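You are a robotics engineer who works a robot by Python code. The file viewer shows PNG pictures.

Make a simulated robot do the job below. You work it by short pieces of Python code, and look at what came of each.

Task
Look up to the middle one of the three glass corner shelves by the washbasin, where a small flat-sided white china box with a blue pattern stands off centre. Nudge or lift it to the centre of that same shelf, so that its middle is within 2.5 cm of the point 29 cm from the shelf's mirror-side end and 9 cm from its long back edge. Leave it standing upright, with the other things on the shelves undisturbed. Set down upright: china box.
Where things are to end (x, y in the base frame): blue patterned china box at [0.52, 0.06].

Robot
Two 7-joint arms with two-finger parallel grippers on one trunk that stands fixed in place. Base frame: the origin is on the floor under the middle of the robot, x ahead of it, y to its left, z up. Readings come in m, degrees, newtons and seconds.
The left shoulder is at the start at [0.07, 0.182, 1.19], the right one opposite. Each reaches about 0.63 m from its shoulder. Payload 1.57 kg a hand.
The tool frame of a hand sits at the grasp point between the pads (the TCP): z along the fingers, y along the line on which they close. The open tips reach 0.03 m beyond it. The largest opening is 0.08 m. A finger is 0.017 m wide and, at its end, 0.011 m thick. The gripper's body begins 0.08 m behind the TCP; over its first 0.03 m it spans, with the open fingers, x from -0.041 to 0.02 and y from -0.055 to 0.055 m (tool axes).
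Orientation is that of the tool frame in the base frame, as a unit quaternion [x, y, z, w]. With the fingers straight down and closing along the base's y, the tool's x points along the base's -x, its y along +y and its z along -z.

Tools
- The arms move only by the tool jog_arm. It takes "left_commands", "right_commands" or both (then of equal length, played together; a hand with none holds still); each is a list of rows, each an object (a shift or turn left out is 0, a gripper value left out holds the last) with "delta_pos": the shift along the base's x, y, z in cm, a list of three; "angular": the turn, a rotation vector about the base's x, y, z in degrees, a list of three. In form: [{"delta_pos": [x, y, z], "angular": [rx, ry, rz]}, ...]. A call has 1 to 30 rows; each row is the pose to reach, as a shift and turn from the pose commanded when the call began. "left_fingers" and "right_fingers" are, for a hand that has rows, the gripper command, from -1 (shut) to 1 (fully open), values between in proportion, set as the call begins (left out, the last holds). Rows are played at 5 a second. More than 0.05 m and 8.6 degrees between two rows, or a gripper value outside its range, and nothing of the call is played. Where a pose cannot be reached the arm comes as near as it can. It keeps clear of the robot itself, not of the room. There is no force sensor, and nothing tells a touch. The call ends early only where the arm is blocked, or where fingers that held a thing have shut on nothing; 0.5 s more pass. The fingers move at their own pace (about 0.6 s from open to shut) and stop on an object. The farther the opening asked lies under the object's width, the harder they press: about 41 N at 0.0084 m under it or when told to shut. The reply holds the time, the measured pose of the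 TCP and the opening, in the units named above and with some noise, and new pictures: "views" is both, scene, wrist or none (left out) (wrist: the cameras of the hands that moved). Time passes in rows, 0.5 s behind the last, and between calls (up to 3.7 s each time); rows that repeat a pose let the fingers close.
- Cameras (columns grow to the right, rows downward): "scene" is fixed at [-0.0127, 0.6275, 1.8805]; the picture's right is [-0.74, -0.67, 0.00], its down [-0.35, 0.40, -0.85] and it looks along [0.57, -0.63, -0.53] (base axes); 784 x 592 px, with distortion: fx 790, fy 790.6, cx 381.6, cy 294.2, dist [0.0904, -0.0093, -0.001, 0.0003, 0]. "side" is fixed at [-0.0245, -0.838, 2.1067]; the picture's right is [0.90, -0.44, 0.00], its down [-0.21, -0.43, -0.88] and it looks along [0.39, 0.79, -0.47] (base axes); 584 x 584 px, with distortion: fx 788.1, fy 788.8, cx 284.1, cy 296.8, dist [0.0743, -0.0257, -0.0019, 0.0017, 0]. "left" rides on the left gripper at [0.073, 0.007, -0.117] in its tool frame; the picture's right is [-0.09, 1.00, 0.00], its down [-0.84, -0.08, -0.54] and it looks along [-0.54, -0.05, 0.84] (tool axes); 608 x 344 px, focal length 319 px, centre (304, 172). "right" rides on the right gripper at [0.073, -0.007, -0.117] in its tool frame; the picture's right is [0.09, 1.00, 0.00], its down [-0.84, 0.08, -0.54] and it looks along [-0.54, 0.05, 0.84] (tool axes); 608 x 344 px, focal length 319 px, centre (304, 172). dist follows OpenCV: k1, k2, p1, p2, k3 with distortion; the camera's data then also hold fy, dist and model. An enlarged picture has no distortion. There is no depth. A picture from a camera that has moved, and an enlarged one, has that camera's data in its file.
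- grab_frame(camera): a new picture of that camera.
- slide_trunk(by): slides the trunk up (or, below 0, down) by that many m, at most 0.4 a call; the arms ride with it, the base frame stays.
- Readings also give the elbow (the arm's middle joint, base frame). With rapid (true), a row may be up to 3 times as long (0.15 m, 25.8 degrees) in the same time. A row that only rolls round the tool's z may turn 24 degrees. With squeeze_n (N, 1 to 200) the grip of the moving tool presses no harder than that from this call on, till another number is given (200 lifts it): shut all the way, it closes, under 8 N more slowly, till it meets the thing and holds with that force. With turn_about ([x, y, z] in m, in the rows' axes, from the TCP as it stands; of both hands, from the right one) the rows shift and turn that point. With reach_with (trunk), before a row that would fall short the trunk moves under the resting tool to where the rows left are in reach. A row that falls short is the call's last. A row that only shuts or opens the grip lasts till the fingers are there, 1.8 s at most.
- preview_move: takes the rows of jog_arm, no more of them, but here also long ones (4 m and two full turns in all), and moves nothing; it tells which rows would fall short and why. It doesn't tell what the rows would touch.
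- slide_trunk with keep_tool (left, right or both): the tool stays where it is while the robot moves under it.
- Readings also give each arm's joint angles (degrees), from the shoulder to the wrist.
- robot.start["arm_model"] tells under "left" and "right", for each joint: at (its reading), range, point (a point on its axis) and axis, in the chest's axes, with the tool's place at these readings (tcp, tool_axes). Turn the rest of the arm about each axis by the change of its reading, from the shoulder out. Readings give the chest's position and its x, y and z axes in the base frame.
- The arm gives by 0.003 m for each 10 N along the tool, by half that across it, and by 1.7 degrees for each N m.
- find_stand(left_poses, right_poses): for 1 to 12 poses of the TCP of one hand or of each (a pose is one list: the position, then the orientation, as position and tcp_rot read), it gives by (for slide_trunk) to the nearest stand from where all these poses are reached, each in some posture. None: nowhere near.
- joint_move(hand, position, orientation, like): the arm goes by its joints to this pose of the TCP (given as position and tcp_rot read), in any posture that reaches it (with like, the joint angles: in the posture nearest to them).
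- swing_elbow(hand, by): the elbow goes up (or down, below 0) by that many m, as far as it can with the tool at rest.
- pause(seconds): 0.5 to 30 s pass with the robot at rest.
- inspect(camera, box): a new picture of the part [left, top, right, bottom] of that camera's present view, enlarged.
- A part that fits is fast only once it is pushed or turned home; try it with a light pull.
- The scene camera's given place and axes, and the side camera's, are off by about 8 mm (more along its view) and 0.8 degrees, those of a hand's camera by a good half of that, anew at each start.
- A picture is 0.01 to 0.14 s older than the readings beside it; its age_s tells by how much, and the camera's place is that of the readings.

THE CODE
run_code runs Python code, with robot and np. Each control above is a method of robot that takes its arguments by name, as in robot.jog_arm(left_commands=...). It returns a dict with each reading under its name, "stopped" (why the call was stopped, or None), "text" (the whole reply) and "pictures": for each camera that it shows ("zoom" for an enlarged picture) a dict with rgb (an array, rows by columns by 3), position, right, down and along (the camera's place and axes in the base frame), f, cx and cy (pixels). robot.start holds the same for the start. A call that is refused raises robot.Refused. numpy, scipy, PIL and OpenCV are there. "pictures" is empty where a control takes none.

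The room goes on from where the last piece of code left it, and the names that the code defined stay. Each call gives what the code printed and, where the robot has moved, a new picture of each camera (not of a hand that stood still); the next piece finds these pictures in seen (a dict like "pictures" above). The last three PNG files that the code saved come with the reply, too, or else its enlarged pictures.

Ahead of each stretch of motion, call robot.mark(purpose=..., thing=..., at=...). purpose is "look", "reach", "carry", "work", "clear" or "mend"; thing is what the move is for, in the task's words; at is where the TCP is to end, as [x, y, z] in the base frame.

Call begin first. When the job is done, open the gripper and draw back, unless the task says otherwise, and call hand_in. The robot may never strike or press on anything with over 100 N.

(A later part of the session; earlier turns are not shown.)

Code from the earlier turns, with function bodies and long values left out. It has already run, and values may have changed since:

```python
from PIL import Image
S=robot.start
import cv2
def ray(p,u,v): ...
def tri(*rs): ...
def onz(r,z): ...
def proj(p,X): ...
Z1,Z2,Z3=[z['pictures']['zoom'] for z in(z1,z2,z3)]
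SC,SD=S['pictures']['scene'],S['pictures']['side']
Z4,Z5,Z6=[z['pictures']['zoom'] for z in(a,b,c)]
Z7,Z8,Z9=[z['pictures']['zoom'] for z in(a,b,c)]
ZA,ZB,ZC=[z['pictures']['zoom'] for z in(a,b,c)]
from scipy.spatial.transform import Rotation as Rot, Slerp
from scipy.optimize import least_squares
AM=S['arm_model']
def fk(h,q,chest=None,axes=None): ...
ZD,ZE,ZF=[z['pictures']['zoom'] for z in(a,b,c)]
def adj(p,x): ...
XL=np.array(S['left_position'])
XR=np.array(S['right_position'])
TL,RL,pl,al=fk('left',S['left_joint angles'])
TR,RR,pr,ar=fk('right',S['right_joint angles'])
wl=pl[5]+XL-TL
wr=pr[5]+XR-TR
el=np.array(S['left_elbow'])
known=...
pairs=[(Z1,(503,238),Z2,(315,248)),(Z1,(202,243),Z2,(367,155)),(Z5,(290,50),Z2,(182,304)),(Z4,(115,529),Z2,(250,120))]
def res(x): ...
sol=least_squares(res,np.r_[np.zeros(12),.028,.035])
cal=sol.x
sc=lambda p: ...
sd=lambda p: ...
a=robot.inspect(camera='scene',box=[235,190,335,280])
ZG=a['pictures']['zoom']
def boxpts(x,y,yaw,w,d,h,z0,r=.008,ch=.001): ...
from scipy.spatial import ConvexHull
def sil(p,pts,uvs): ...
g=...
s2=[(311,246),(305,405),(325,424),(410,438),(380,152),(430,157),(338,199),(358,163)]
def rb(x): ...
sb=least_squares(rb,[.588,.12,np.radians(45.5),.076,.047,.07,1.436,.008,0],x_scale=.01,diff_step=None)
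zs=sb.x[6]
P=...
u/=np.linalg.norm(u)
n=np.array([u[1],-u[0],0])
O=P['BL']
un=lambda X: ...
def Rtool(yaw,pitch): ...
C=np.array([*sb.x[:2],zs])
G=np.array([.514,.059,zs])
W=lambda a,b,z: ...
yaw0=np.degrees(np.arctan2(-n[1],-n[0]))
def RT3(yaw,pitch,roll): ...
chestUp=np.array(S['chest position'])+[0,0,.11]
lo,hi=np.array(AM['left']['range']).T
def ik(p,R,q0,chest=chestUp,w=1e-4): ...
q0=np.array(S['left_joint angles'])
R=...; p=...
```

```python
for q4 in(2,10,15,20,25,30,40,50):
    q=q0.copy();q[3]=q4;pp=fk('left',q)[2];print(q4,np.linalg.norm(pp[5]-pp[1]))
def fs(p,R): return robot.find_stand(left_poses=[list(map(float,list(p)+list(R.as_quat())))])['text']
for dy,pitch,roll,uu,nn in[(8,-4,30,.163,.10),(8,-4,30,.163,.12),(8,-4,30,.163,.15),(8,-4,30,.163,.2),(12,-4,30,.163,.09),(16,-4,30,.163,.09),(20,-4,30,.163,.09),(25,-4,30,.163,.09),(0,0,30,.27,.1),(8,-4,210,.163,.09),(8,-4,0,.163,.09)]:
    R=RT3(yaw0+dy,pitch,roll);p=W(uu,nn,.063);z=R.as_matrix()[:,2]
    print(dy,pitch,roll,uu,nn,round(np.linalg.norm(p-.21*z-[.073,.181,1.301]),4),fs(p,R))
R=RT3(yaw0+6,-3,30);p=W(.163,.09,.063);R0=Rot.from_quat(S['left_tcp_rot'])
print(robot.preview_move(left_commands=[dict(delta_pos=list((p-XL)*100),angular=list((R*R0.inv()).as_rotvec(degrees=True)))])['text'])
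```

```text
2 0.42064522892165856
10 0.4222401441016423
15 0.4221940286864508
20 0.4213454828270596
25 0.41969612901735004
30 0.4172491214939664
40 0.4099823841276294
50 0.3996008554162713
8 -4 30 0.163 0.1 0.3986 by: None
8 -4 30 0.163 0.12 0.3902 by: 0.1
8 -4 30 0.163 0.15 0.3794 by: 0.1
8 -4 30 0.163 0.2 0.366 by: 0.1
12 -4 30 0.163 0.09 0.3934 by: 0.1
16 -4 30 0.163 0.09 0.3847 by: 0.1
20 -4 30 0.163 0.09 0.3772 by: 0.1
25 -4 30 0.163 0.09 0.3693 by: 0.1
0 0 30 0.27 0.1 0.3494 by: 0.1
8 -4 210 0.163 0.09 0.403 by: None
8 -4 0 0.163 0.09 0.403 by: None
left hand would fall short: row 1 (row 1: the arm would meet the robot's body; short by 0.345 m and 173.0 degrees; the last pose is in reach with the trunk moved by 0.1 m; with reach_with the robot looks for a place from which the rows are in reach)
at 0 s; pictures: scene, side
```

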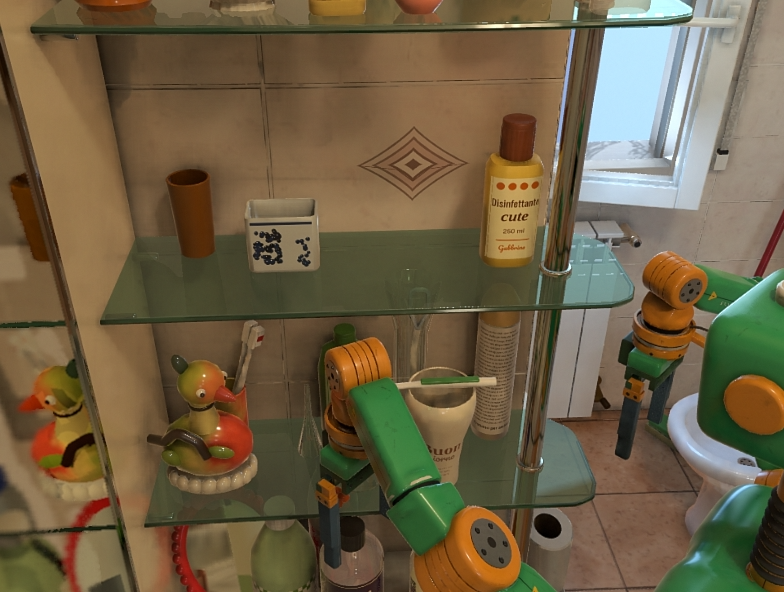

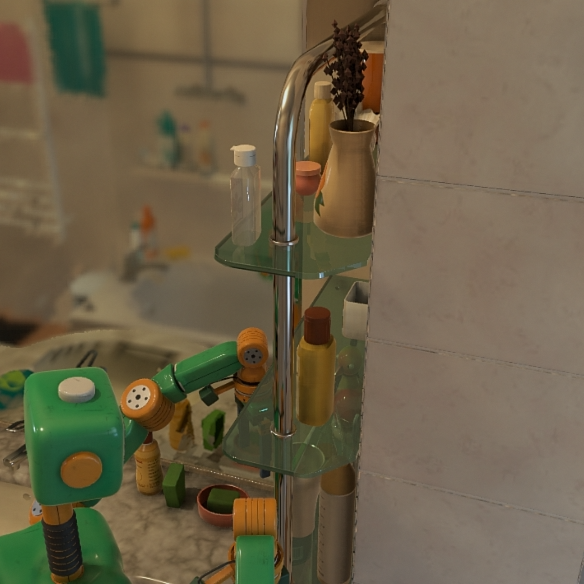

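```python
def grid(xr,yr,zr,s=.004):
    g=[np.linspace(a,b,max(2,int(abs(b-a)/s)+1)) for a,b in(xr,yr,zr)]
    return np.stack(np.meshgrid(*g),-1).reshape(-1,3)
cr,cd,ca=np.array([-.09,1,0]),np.array([-.84,-.08,-.54]),np.array([-.54,-.05,.84])
HP={'fingP':np.r_[grid((-.0085,.0085),(.04,.051),(0,.03)),grid((-.0095,.0095),(.04,.056),(-.06,.005)),grid((-.011,.011),(.04,.056),(-.085,-.06))]}
HP['fingM']=HP['fingP']*[1,-1,1]
HP['body']=np.r_[grid((-.041,.02),(-.055,.055),(-.11,-.08),.006),grid((-.05,.04),(-.04,.04),(-.15,-.11),.008),grid((-.03,.03),(-.03,.03),(-.24,-.15),.01)]
HP['cam']=np.array([.073,.007,-.117])+grid((-.014,.014),(-.014,.014),(-.03,0))@np.array([cr,cd,ca])
def UN(X):X=np.atleast_2d(X)-O;return np.c_[X@u,X@n,X[:,2]]
OB={'mid':((0,.56),(0,.18),(-.008,0)),'low':((0,.56),(0,.18),(-.3,-.06)),'top':((0,.56),(0,.18),(.27,.285)),'box':((.1405,.2185),(.045,.095),(0,.067)),'cup':((.054,.101),(.014,.062),(0,.1)),'bottle':((.397,.462),(.06,.102),(0,.165)),'side':((-.1,.03),(0,1),(-.5,.6))}
def clr(p,R,skip=()):
    out={}
    for h,pts in HP.items():
        X=UN(R.apply(pts)+p)
        for k,b in OB.items():
            if k in skip:continue
            b=np.array(b);d=np.linalg.norm(np.maximum(0,np.maximum(b[:,0]-X,X-b[:,1])),axis=1).min();out[h+'-'+k]=round(float(d),4)
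    return sorted(out.items(),key=lambda t:t[1])[:4]
Rp=RT3(yaw0+4,-5,210);print(Rp.as_matrix())
EDGE=np.array([.0085,.04,0]) # lower edge of the pushing pad
pp=W(.1335,.091,.036)-Rp.apply(EDGE);print(UN(pp),UN(pp+Rp.apply(EDGE+[0,0,.03])),clr(pp,Rp),np.linalg.norm(pp-.21*Rp.apply([0,0,1])-[.073,.181,1.301]))
pre=pp+.055*n
def bez(Ps,t):
    Ps=[np.array(p) for p in Ps]
    while len(Ps)>1:Ps=[a*(1-t)+b*t for a,b in zip(Ps,Ps[1:])]
    return Ps[0]
def swing(p0,R0,N=18):
    a=UN(p0)[0];e=UN(pre)[0];sl=Slerp([0,1],Rot.concatenate([R0,Rp]));o=[]
    v=np.minimum(1,np.minimum(np.arange(1,N+1)/2.5,np.arange(N,0,-1)/4));ts=np.cumsum(v)/v.sum()
    for t in ts:
        c=bez([a,[a[0]-.01,.275,a[2]+.02],[.2,.27,-.06],[e[0],.28,e[2]+.03],[e[0],.22,e[2]+.003],e],t)
        o.append((W(*c),sl(min(1,t))))
    return o
q,_=ik(XL,R0,q0);print(q.round(0))
for p,R in swing(XL,R0):
    q,e=ik(p,R,q);print(UN(p)[0].round(3),q.round(0),round(e,2),UN(fk('left',q,chestUp)[2][3])[0].round(2),clr(p,R)[:2])
q,e=ik(pp,Rp,q);print(q.round(0),e)
Re=RT3(yaw0,-5,210)
for t in(.25,.5,.75,1):
    pe=W(.1405+.098*t,.091+.012*t,.036)-Re.apply(EDGE);q,e=ik(pe,Re,q);print(q.round(0),round(e,2),clr(pe,Re,['box']))
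```

```text
[[-0.268   0.5966  0.7565]
 [-0.4288  0.6293 -0.6482]
 [-0.8627 -0.4981  0.0872]]
[[0.164  0.0913 0.0633]] [[0.1314 0.0612 0.0386]] [('fingP-box', 0.0063), ('fingM-box', 0.0075), ('body-mid', 0.0107), ('fingP-cup', 0.0126)] 0.41079520513535317
[ 119.   34. -109.   74.  113.  -95.   37.]
[ 0.254  0.241 -0.235] [ 120.   37. -108.   78.  113.  -93.   37.] 0.0 [ 0.3   0.45 -0.05] [('body-low', 0.0), ('fingM-low', 0.0146)]
[ 0.249  0.249 -0.223] [ 122.   43. -107.   83.  112.  -91.   37.] 0.0 [ 0.3   0.47 -0.05] [('body-low', 0.0114), ('fingM-low', 0.0225)]
[ 0.242  0.256 -0.201] [ 125.   49. -105.   86.  112.  -90.   36.] 0.0 [ 0.3   0.49 -0.05] [('body-low', 0.0284), ('fingM-low', 0.0289)]
[ 0.234  0.261 -0.173] [ 128.   53. -103.   86.  113.  -91.   32.] 0.0 [ 0.3   0.51 -0.05] [('fingM-low', 0.0325), ('body-low', 0.0437)]
[ 0.225  0.265 -0.14 ] [ 131.   55. -100.   82.  114.  -91.   29.] 0.0 [ 0.3   0.52 -0.05] [('fingM-low', 0.0347), ('body-low', 0.0609)]
[ 0.215  0.266 -0.106] [134.  55. -98.  76. 115. -92.  24.] 0.0 [ 0.31  0.52 -0.04] [('fingM-low', 0.0355), ('body-mid', 0.0698)]
[ 0.205  0.266 -0.071] [135.  54. -95.  68. 116. -93.  20.] 0.0 [ 0.31  0.52 -0.04] [('fingM-low', 0.035), ('fingM-mid', 0.0636)]
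[ 0.196  0.264 -0.039] [137.  51. -93.  59. 117. -93.  15.] 0.0 [ 0.31  0.52 -0.03] [('fingM-low', 0.0409), ('fingM-mid', 0.0433)]
[ 0.188  0.259 -0.009] [137.  48. -91.  50. 119. -92.  10.] 0.0 [ 0.32  0.51 -0.02] [('fingM-mid', 0.0296), ('fingM-low', 0.0604)]
[0.181 0.253 0.016] [138.  45. -89.  42. 120. -91.   6.] 0.0 [ 0.32  0.5  -0.01] [('fingM-mid', 0.0352), ('fingP-mid', 0.0609)]
[0.175 0.244 0.037] [137.  43. -87.  37. 122. -87.   3.] 0.0 [ 0.32  0.49 -0.01] [('fingM-mid', 0.0437), ('fingP-mid', 0.0492)]
[0.17  0.232 0.051] [135.  43. -85.  36. 123. -82.   1.] 0.0 [ 0.32  0.49 -0.01] [('fingP-mid', 0.0401), ('fingM-mid', 0.0549)]
[0.167 0.217 0.06 ] [132.  45. -83.  41. 125. -75.   1.] 0.0 [ 0.31  0.49 -0.02] [('fingP-mid', 0.0289), ('fingM-mid', 0.0653)]
[0.165 0.2   0.065] [127.  47. -81.  47. 127. -65.   1.] 0.0 [ 0.31  0.49 -0.04] [('fingP-mid', 0.0262), ('fingM-box', 0.0684)]
[0.164 0.18  0.065] [122.  49. -78.  53. 130. -55.  -1.] 0.0 [ 0.3   0.49 -0.05] [('fingP-mid', 0.0282), ('fingM-box', 0.0517)]
[0.164 0.164 0.064] [117.  49. -76.  56. 131. -48.  -4.] 0.0 [ 0.29  0.49 -0.06] [('fingP-mid', 0.0277), ('fingM-box', 0.0372)]
[0.164 0.152 0.064] [114.  48. -74.  57. 133. -44.  -6.] 0.0 [ 0.29  0.48 -0.07] [('fingP-mid', 0.0256), ('fingM-box', 0.0275)]
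[0.164 0.146 0.063] [112.  47. -73.  57. 134. -41.  -8.] 0.0 [ 0.29  0.48 -0.07] [('fingM-box', 0.0229), ('fingP-box', 0.0231)]
[112.  32. -72.  39. 135. -42. -15.] 4.853220004927132e-06
[111.  38. -73.  53. 134. -39.  -9.] 0.0 [('body-mid', 0.0111), ('fingP-mid', 0.0185), ('cam-mid', 0.0214), ('cam-low', 0.0355)]
[114.  43. -78.  66. 131. -32.   1.] 0.0 [('body-mid', 0.0112), ('fingP-mid', 0.0185), ('cam-mid', 0.0241), ('cam-low', 0.0372)]
[118.  46. -84.  77. 126. -26.  11.] 0.0 [('body-mid', 0.0116), ('fingP-mid', 0.0188), ('cam-mid', 0.0269), ('cam-low', 0.039)]
[125.  49. -92.  86. 121. -20.  23.] 0.0 [('body-mid', 0.0117), ('fingP-mid', 0.019), ('cam-mid', 0.0298), ('cam-low', 0.0409)]
at 0 s; pictures: none, as the robot has not moved
```

```python
robot.mark(purpose='reach',thing='blue patterned china box',at=[float(v) for v in pre])
r=robot.slide_trunk(by=0.11,keep_tool='both');print(r['text'])
def rows(path,p0,R0): return [dict(delta_pos=[float(v) for v in (p-p0)*100],angular=[float(v) for v in (R*R0.inv()).as_rotvec(degrees=True)]) for p,R in path]
p0=np.array(r['left_position']);R0=Rot.from_quat(r['left_tcp_rot'])
path=swing(p0,R0)
rest=[(pp,Rp)]+[(W(.1405+.098*t,.091+.012*t,.036)-Re.apply(EDGE),Re) for t in(.25,.5,.75,1)]
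print(robot.preview_move(left_commands=rows(path+rest,p0,R0))['text'])
```

```text
time_s: 2.0
left_position: [0.4187, 0.1825, 1.1993]
left_tcp_rot: [-0.002, 1.0, 0.0, -0.001]
left_opening: 0.0803
left_joint angles: [119.0, 33.7, -109.4, 73.6, 113.5, -94.5, 36.9]
left_elbow: [0.2441, 0.2865, 1.3857]
right_position: [0.2623, -0.1825, 1.2]
right_tcp_rot: [0.0, 1.0, 0.0, 0.0]
right_opening: 0.0801
right_joint angles: [128.2, 60.7, -98.5, 129.9, -59.8, 97.2, -110.3]
right_elbow: [0.17, -0.3628, 1.375]
trunk travel left (down, up): [-0.938, 0.002]
chest position: [0.0034, -0.0002, 1.2987]
chest axes: [[1.0, 0.0, -0.0025], [0.0, 1.0, 0.0002], [0.0025, -0.0002, 1.0]]
every row is in reach
at 2 s; pictures: scene, side
```

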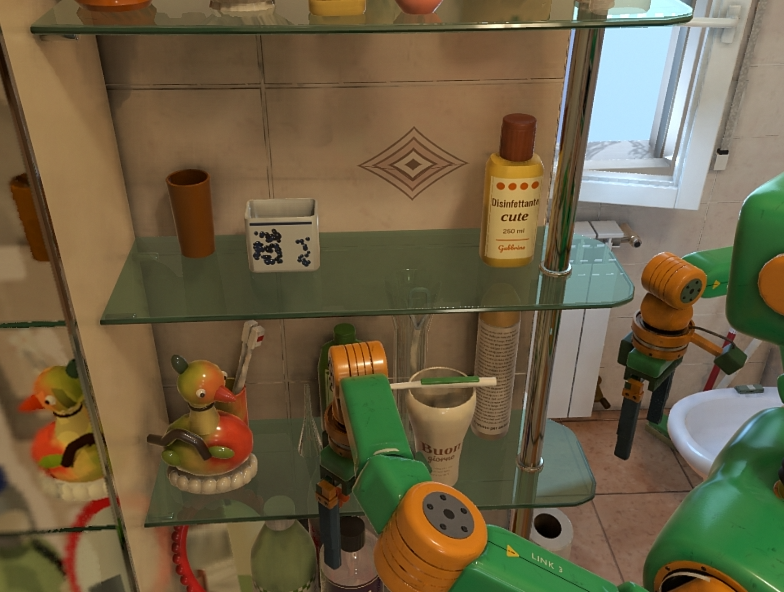

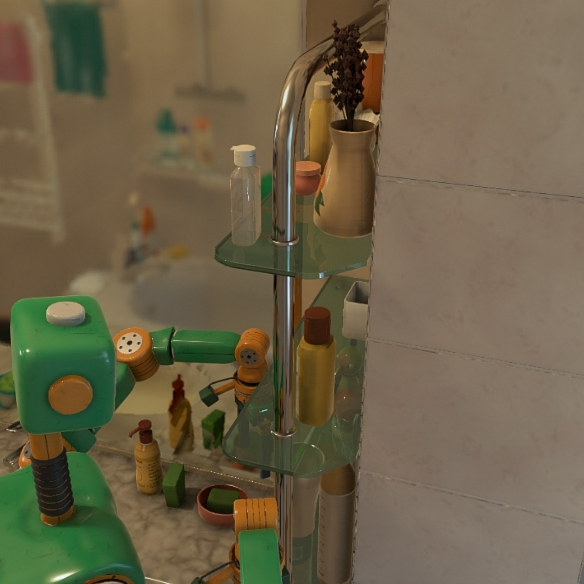

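```python
r=robot.jog_arm(left_commands=rows(path,p0,R0),left_fingers=1);print(r['text'])
p1=np.array(r['left_position']);R1=Rot.from_quat(r['left_tcp_rot'])
print(UN(p1),UN(pre),(R1*Rp.inv()).as_rotvec(degrees=True))
def show(p,T,R,name,box=None,scale=1):
    im=np.clip(255*(p['rgb']/255.)**.75,0,255).astype(np.uint8)
    if scale!=1: im=cv2.resize(im,None,fx=scale,fy=scale,interpolation=cv2.INTER_CUBIC)
    def dot(X,c,s=2):
        if (X-p['position'])@p['along']>.01: cv2.circle(im,tuple((proj(p,X)*scale).round().astype(int).tolist()),s,c,-1)
    for s in(-1,1):
        for dx in(-.008,.008): dot(T+R.apply([dx,s*.04,.03]),(255,0,0))
    for X in boxpts(*(sb.x[:7] if box is None else box),r=.007)[::2]:dot(X,(0,255,255),1)
    for a in np.arange(0,.5,.01):dot(W(a,.179,0),(255,255,0),1)
    Image.fromarray(im).save(name)
H1=robot.grab_frame(camera='left')['pictures']['left'];show(H1,p1,R1,'z0.png',scale=2)
ZH=robot.inspect(camera='scene',box=[160,150,400,330])['pictures']['zoom'];show(sc(ZH),p1,R1,'z1.png')
ZI=robot.inspect(camera='side',box=[210,220,390,400])['pictures']['zoom'];show(sd(ZI),p1,R1,'z2.png')
```

```text
time_s: 6.7
left_position: [0.5466, 0.1846, 1.5049]
left_tcp_rot: [0.062, 0.672, -0.427, 0.602]
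left_opening: 0.0803
left_joint angles: [111.8, 47.7, -72.1, 58.3, 132.3, -41.4, -6.5]
left_elbow: [0.2177, 0.3302, 1.369]
right_position: [0.2606, -0.1818, 1.2013]
right_tcp_rot: [0.0, 1.0, 0.0, 0.0]
right_opening: 0.0801
right_joint angles: [128.0, 60.9, -98.5, 130.3, -60.0, 97.0, -110.1]
right_elbow: [0.1704, -0.3637, 1.3756]
left joints allow a turn about the tool's z of: [170.0, -190.0]
trunk travel left (down, up): [-0.938, 0.002]
chest position: [0.0035, 0.0015, 1.3014]
chest axes: [[1.0, 0.0, -0.0026], [0.0, 1.0, -0.0002], [0.0026, 0.0002, 1.0]]
[[0.1631 0.147  0.0656]] [[0.164  0.1463 0.0633]] [-0.1381 -0.0434 -0.0361]
at 7 s; pictures: scene, left, side, z0.png, z1.png, z2.png
```

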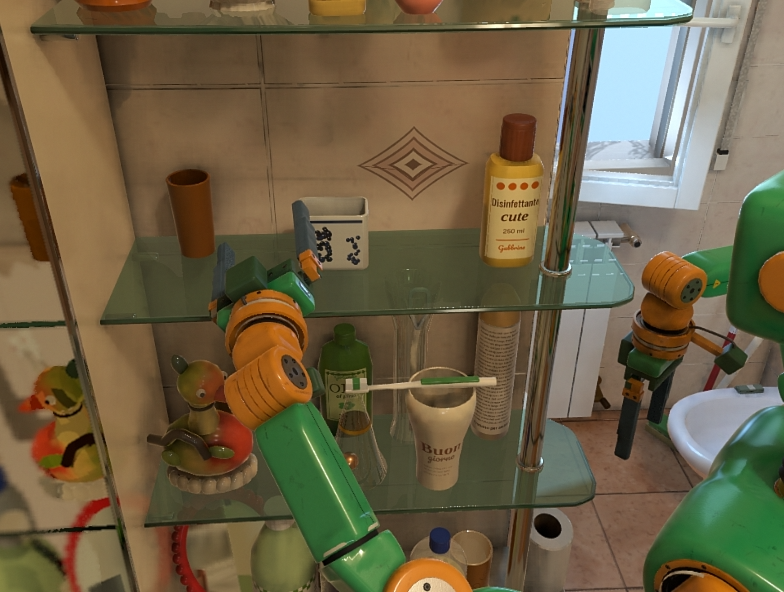

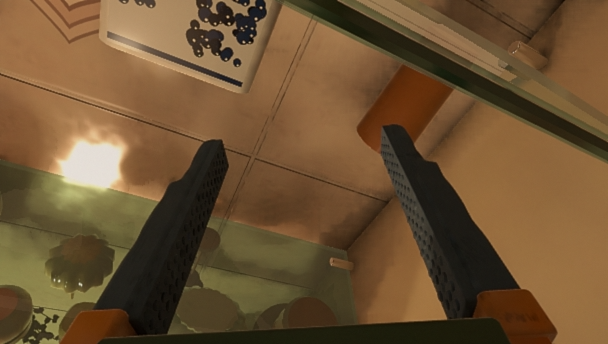

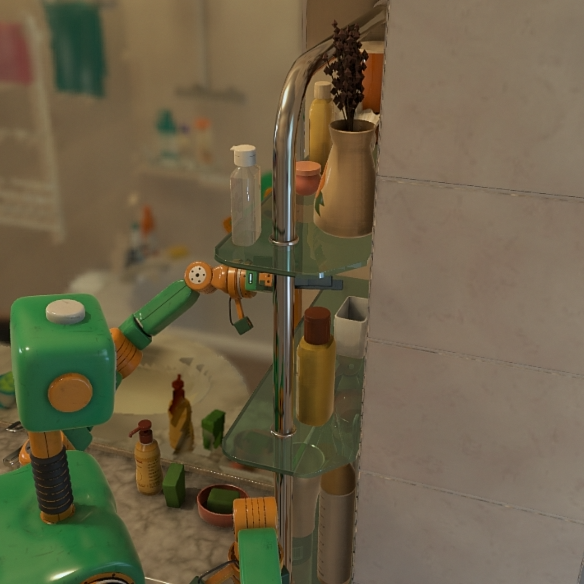

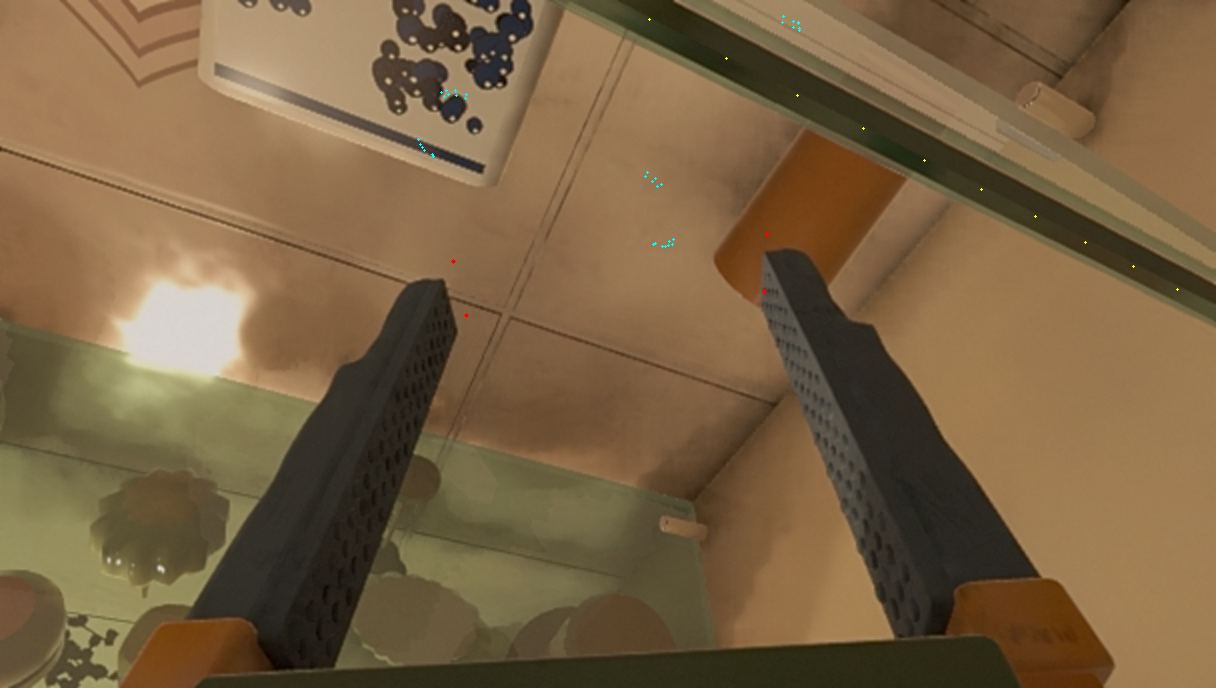

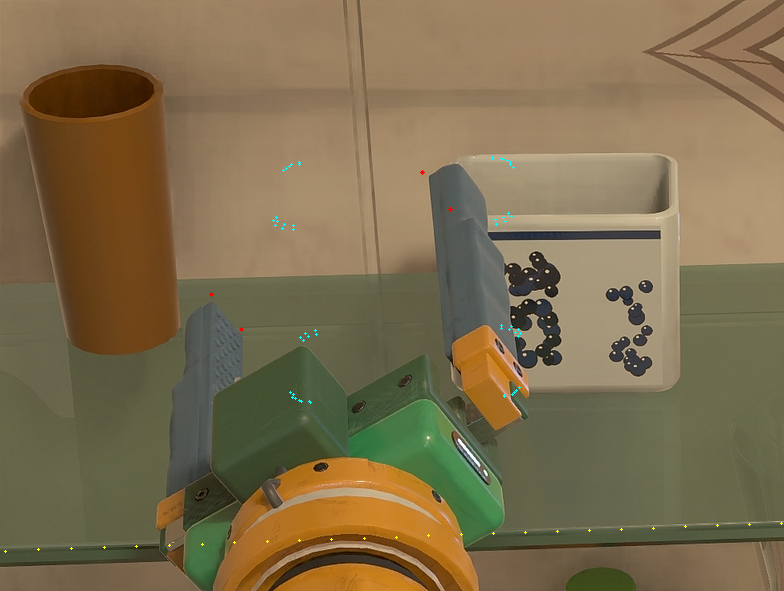

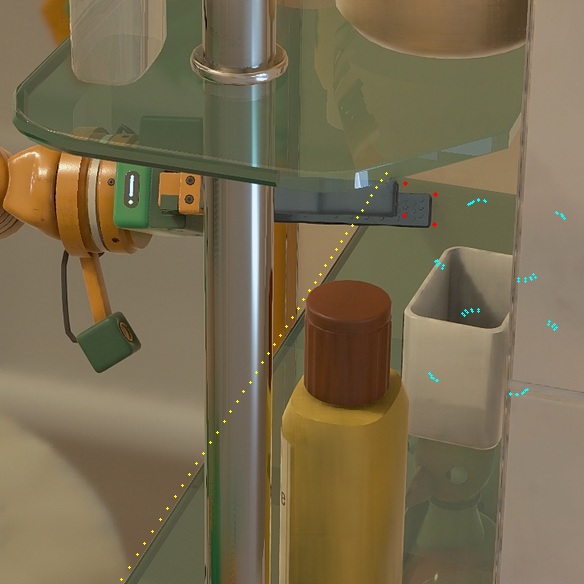

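```python
ZJ=robot.inspect(camera='scene',box=[285,188,385,278])['pictures']['zoom'];Image.fromarray(ZJ['rgb']).save('z0.png')
ZK=robot.inspect(camera='side',box=[300,275,400,375])['pictures']['zoom'];Image.fromarray(ZK['rgb']).save('z1.png')
now=robot.grab_frame(camera='scene')['pictures']['scene']
d=np.abs(now['rgb'].astype(int)-SC['rgb'].astype(int)).max(2)
Image.fromarray(np.clip(d*4,0,255).astype(np.uint8)).save('z2.png')
```

```text
at 7 s; pictures: z0.png, z1.png, z2.png
```

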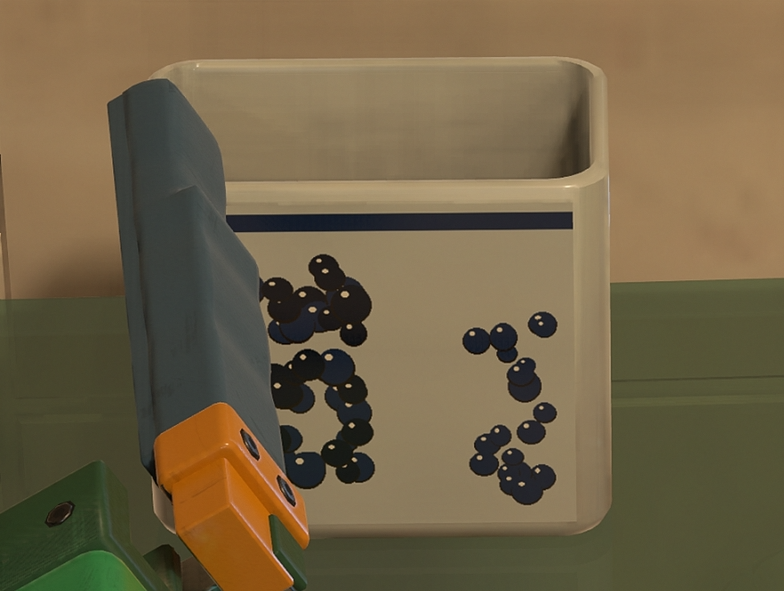

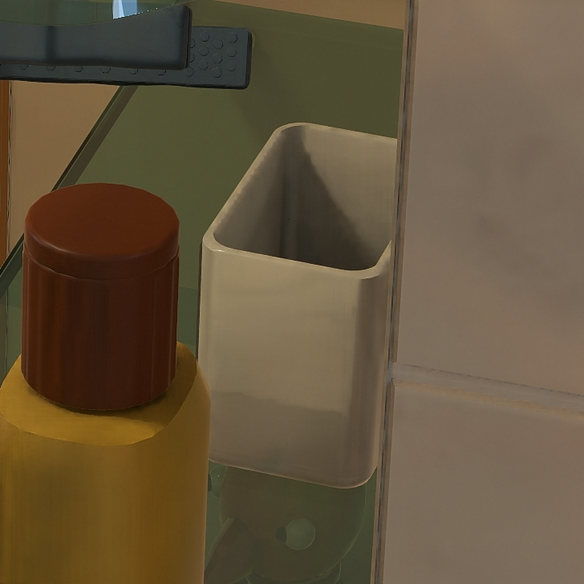

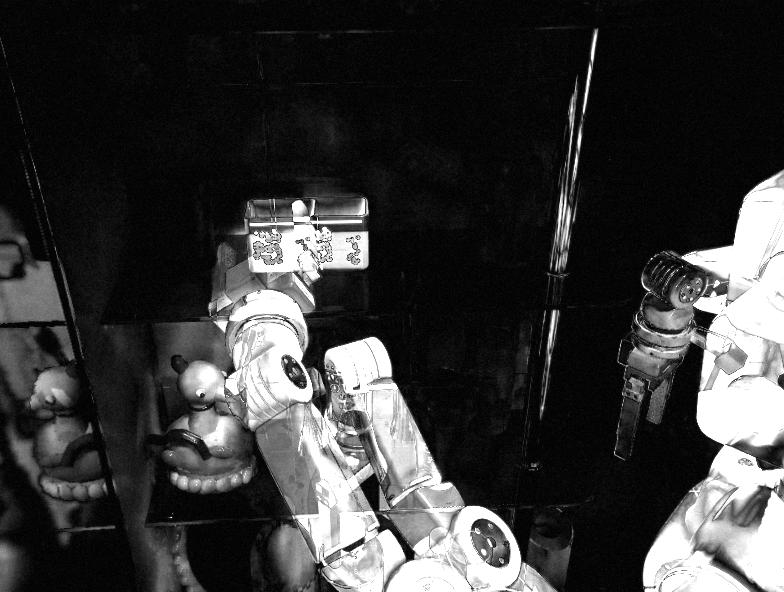

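```python
g2=[(195,58),(380,57),(560,56),(596,64),(607,80),(609,180),(610,350),(611,495),(602,521),(570,535),(400,537),(320,538),(153,495),(160,524),(158,71)]
s3=[(202,243),(199,340),(235,184),(272,132),(298,122),(390,138),(215,463),(345,488),(375,470),(384,380),(391,270)]
def fitbox(pa,ga,pb,gb,x0):
    def rb(x):
        pts=boxpts(*x[:3],*sb.x[3:6],x[3],r=.0071);return np.r_[sil(sc(pa),pts,ga),.7*sil(sd(pb),pts+[0,0,x[4]],gb),x[4]/.002]
    s=least_squares(rb,x0,x_scale=.01);print(s.x,np.degrees(s.x[2]),s.fun.round(1),UN([*s.x[:2],s.x[3]]));return s.x
b2=fitbox(ZJ,g2,ZK,s3,[.55,.08,.79,1.439,0])
bx=[*b2[:3],*sb.x[3:6],b2[3]]
show(H1,p1,R1,'z0.png',box=bx,scale=2)
for uv1,uv2,loc in[((208,303),(431,194),[-.008,.04,.03]),((429,176),(397,181),[-.008,-.04,.03])]:
    X,e=tri(ray(sc(ZH),*uv1),ray(sd(ZI),*uv2));print(e,UN(X),UN(p1+R1.apply(loc)))
```

```text
[ 0.5483  0.0832  0.8305  1.4422 -0.0039] 47.58625415088179 [  6.   -1.1  -7.    3.5  10.4  -4.1  -4.6  -5.   -1.5   5.2  -1.6  -4.7
   1.5  -3.7  -3.7  -6.6  -8.3  -9.   -5.8   3.7   1.9  -3.8  -0.3   4.8
 -12.3 -18.2  -2. ] [[0.2342 0.0746 0.003 ]]
[0.0005, 0.0005] [[0.1215 0.1215 0.054 ]] [[0.1225 0.1187 0.0552]]
[0.0005, 0.0005] [[0.1939 0.1214 0.0961]] [[0.1918 0.1174 0.0952]]
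at 7 s; pictures: z0.png
```

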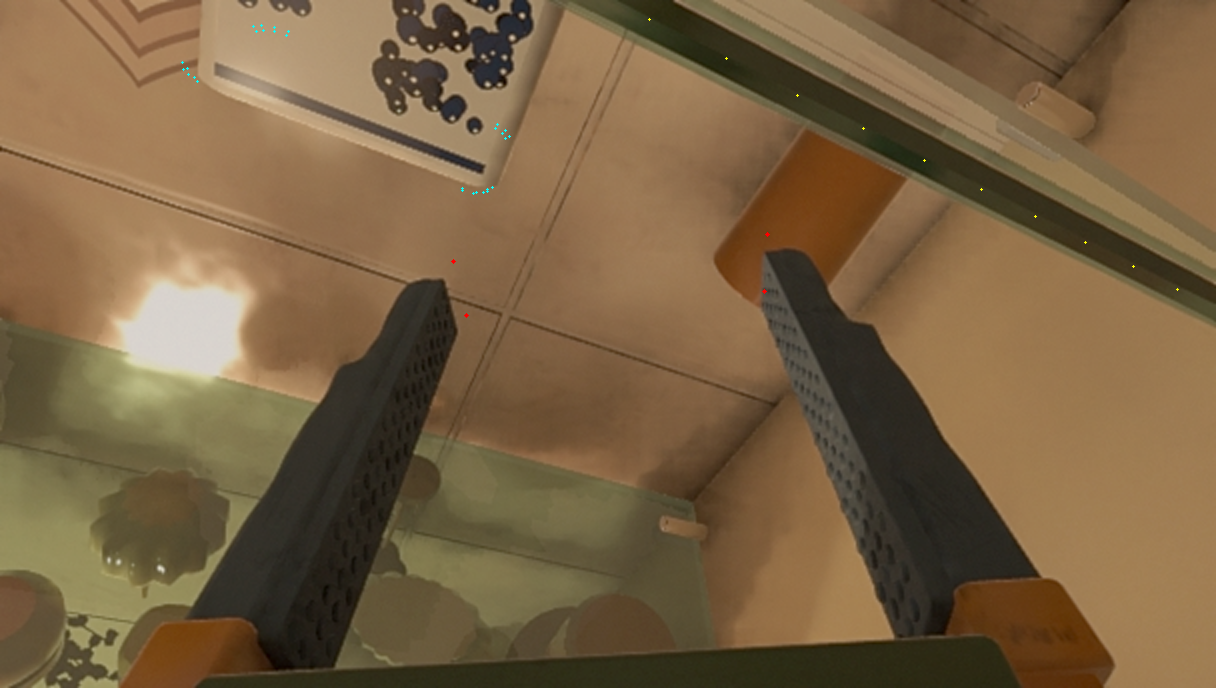

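```python
def rb(x):
    pts=boxpts(*x[:7],r=x[7]);return np.r_[sil(sc(ZJ),pts,g2),.7*sil(sd(ZK),pts+[0,0,x[8]],s3),x[8]/.002]
sb2=least_squares(rb,[.55,.08,np.radians(45.5),.076,.047,.07,1.436,.007,0],x_scale=.01);print(sb2.x,np.degrees(sb2.x[2]),sb2.fun.round(1))
bx=sb2.x[:7];print(UN([bx[0],bx[1],bx[6]]))
zs2=bx[6]
P={k:onz(ray(sc(p),*uv),zs2) for k,(p,uv) in dict(BL=(Z4,(222,271)),FL=(Z4,(115,529)),Br=(Z5,(180,328)),Fr=(Z5,(500,520)),end=(Z5,(583,478))).items()}
print({k:UN(v) for k,v in P.items()})
print('target by shelf',P['BL']+.29*u+.09*n)
show(H1,p1,R1,'z0.png',box=bx,scale=2)
show(sd(ZK),p1,R1,'z1.png',box=bx);show(sc(ZJ),p1,R1,'z2.png',box=bx)
```

```text
[ 0.5482  0.0828  0.7991  0.0781  0.0424  0.0708  1.4398  0.0106 -0.0042] 45.78604593778162 [ 3.6 -1.2 -3.4  3.2  3.8 -1.7 -2.3 -2.7  3.   3.6 -1.5 -3.4  1.7 -0.4
 -1.   2.8  1.8 -0.2 -2.6  0.4 -0.4 -7.8  2.5 14.  -6.7 -9.6 -2.1]
[[0.2345 0.0743 0.0006]]
{'BL': array([[0.0003, 0.0011, 0.0006]]), 'FL': array([[0.0009, 0.18  , 0.0006]]), 'Br': array([[0.4097, 0.0033, 0.0006]]), 'Fr': array([[0.5102, 0.18  , 0.0006]]), 'end': array([[0.5545, 0.1502, 0.0006]])}
target by shelf [0.4971 0.0548 1.4398]
at 7 s; pictures: z0.png, z1.png, z2.png
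```

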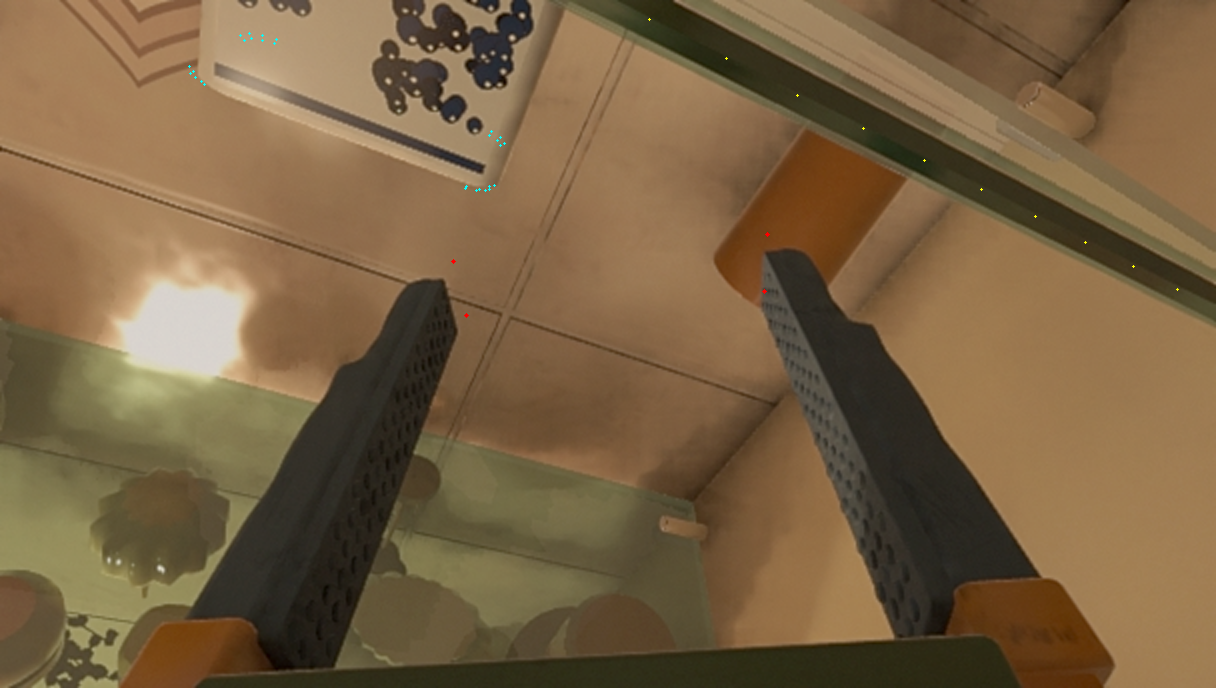

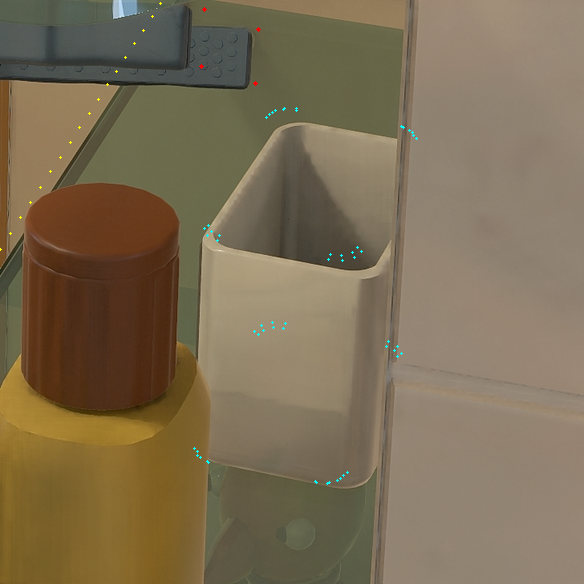

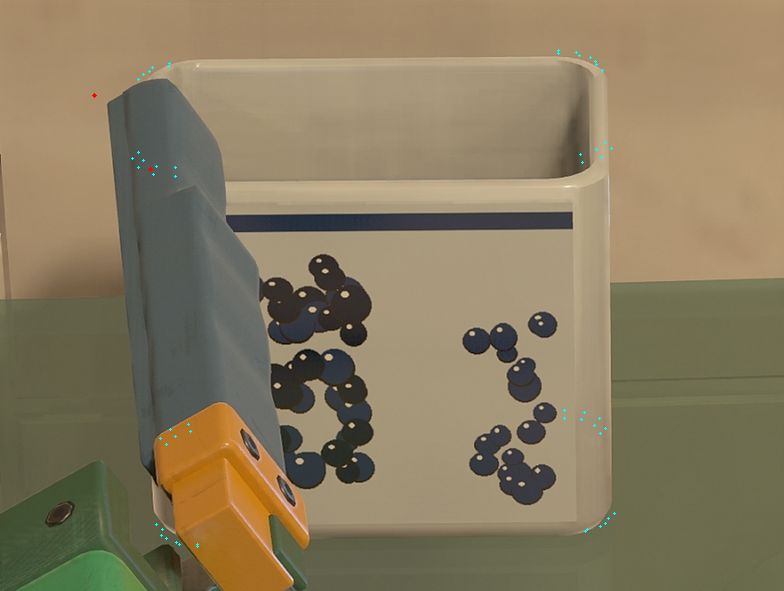

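```python
s3=[(202,243),(199,340),(235,184),(272,132),(298,122),(390,138),(215,463),(345,488)]
b2=fitbox(ZJ,g2,ZK,s3,[.55,.08,.79,1.439,0])
bu,bn,bz=UN([*b2[:2],b2[3]])[0]
OB['box']=((bu-.039,bu+.039),(bn-.025,bn+.025),(0,.068))
gu,gn=.279,.080;print('goal',W(gu,gn,0))
def hand(cu,cn,dy,gap=0,out=0,pitch=0,h=.038):
    # pose of the hand whose pad edge lies on the left face of a box centred (cu,cn), turned by dy
    R=RT3(yaw0+dy,pitch,210);Y=Rot.from_euler('z',dy,degrees=True)
    e=W(cu,cn,h)+Y.apply(-(.039+gap)*u+(.012+out)*n)
    return e-R.apply(EDGE),R
pa,Ra=hand(bu,bn,0,gap=.008)
print(UN(pa),UN(pa+Ra.apply(EDGE+[0,0,.028])),clr(pa,Ra),np.linalg.norm(pa-.21*Ra.apply([0,0,1])-[.073,.181,1.301]))
pc=pre+(p1-pre)*.7
a=UN(pc)[0];e=UN(pa)[0];sl=Slerp([0,1],Rot.concatenate([Rp,Ra]))
appr=[(W(*bez([a,[e[0]-.02,e[1]+.012,e[2]],e],t)),sl(t)) for t in(.08,.24,.44,.64,.84,1)]
for p,R in appr:print(UN(p),clr(p,R)[:3])
push=[hand(bu-.008+(gu-bu+.008)*t,bn+(gn-bn)*max(0,(-.008+(gu-bu+.008)*t))/(gu-bu),0) for t in(.06,.14,.24,.36,.49,.62,.74,.85,.94,1)]
print(clr(*push[-1],['box']))
print(robot.preview_move(left_commands=rows(appr+push,pc,Rp))['text'])
```

```text
[0.5515 0.0789 0.7497 1.4397 0.0005] 42.95371944370702 [ 0.7 -0.  -0.7 -1.1  0.1  0.4 -0.2 -0.7 -3.2  0.2  0.4  0.5  0.5 -2.3
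 -2.1 -0.1 -1.   1.8  0.7 -0.6 -0.3  1.  -0.5  0.3] [[0.235  0.0693 0.0004]]
goal [0.5129 0.0551 1.4393]
[[0.2184 0.0813 0.0654]] [[0.188  0.0533 0.038 ]] [('fingP-box', 0.0075), ('fingM-box', 0.0091), ('cam-mid', 0.0107), ('body-mid', 0.0156)] 0.394971736891861
[[0.1689 0.1385 0.065 ]] [('fingM-box', 0.0176), ('fingP-mid', 0.0254), ('body-mid', 0.0394)]
[[0.1793 0.1235 0.0651]] [('fingM-box', 0.0116), ('fingP-mid', 0.0239), ('body-mid', 0.0269)]
[[0.1913 0.1077 0.0652]] [('fingM-box', 0.0104), ('body-mid', 0.0179), ('fingP-mid', 0.0242)]
[[0.202  0.0953 0.0653]] [('fingM-box', 0.0091), ('body-mid', 0.0178), ('cam-mid', 0.0213)]
[[0.2116 0.0862 0.0653]] [('fingM-box', 0.009), ('cam-mid', 0.0141), ('fingP-box', 0.0142)]
[[0.2184 0.0813 0.0654]] [('fingP-box', 0.0075), ('fingM-box', 0.0091), ('cam-mid', 0.0107)]
[('body-mid', 0.0205), ('cam-mid', 0.0214), ('fingP-mid', 0.0278), ('cam-low', 0.0471)]
every row is in reach
at 7 s; pictures: scene, side
```

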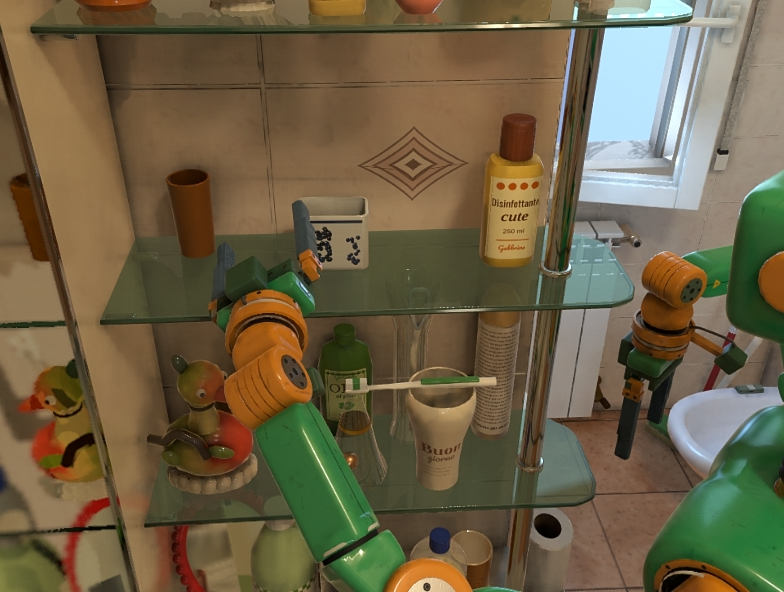

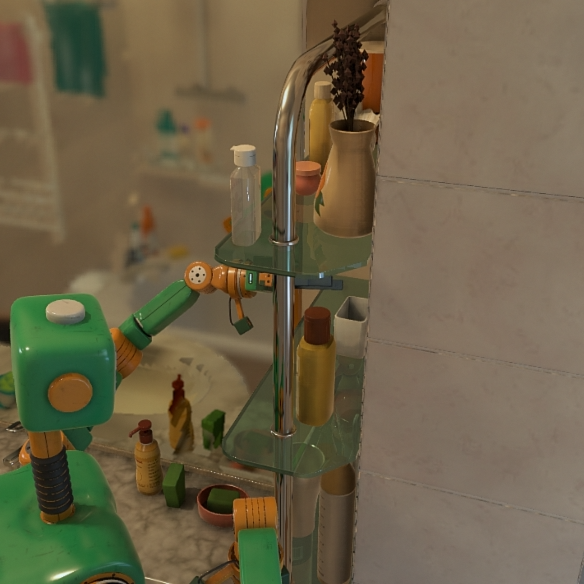

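```python
dyb=-2.4
pa,Ra=hand(bu,bn,dyb,gap=.008,h=.039)
e=UN(pa)[0];sl=Slerp([0,1],Rot.concatenate([Rp,Ra]))
appr=[(W(*bez([a,[e[0]-.02,e[1]+.012,e[2]],e],t)),sl(t)) for t in(.08,.24,.44,.64,.84,1)]
print([clr(*x)[0] for x in appr],clr(pa,Ra))
assert min(clr(*x)[0][1] for x in appr)>.005
robot.mark(purpose='reach',thing='blue patterned china box',at=[float(v) for v in pa])
r=robot.jog_arm(left_commands=rows(appr,pc,Rp));print(r['text'])
p2=np.array(r['left_position']);R2=Rot.from_quat(r['left_tcp_rot'])
print(UN(p2),UN(pa),(R2*Ra.inv()).as_rotvec(degrees=True))
bx=[*b2[:3],*sb.x[3:6],b2[3]]
H2=robot.grab_frame(camera='left')['pictures']['left'];show(H2,p2,R2,'z0.png',box=bx,scale=2)
ZH=robot.inspect(camera='scene',box=[250,150,430,290])['pictures']['zoom'];show(sc(ZH),p2,R2,'z1.png',box=bx)
ZI=robot.inspect(camera='side',box=[220,240,390,410])['pictures']['zoom'];show(sd(ZI),p2,R2,'z2.png',box=bx)
```

```text
[('fingM-box', 0.0177), ('fingM-box', 0.0121), ('fingM-box', 0.0111), ('fingM-box', 0.0099), ('fingM-box', 0.01), ('fingP-box', 0.0072)] [('fingP-box', 0.0072), ('fingM-box', 0.0101), ('cam-mid', 0.0117), ('body-mid', 0.0153)]
time_s: 8.9
left_position: [0.5537, 0.1002, 1.5061]
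left_tcp_rot: [0.104, 0.699, -0.441, 0.554]
left_opening: 0.0803
left_joint angles: [114.4, 33.0, -72.6, 49.4, 128.7, -44.9, -3.1]
left_elbow: [0.2448, 0.2834, 1.3874]
right_position: [0.2606, -0.1823, 1.2012]
right_tcp_rot: [0.0, 1.0, 0.0, 0.0]
right_opening: 0.0801
right_joint angles: [128.0, 60.9, -98.5, 130.3, -60.0, 97.0, -110.1]
right_elbow: [0.1704, -0.3637, 1.3756]
left joints allow a turn about the tool's z of: [170.0, -190.0]
trunk travel left (down, up): [-0.938, 0.002]
chest position: [0.0029, 0.0002, 1.3013]
chest axes: [[1.0, 0.0, -0.0027], [0.0, 1.0, 0.0002], [0.0027, -0.0002, 1.0]]
[[0.2183 0.0827 0.0668]] [[0.2179 0.0806 0.0664]] [-0.1226 -0.0348  0.0067]
at 9 s; pictures: scene, left, side, z0.png, z1.png, z2.png
```

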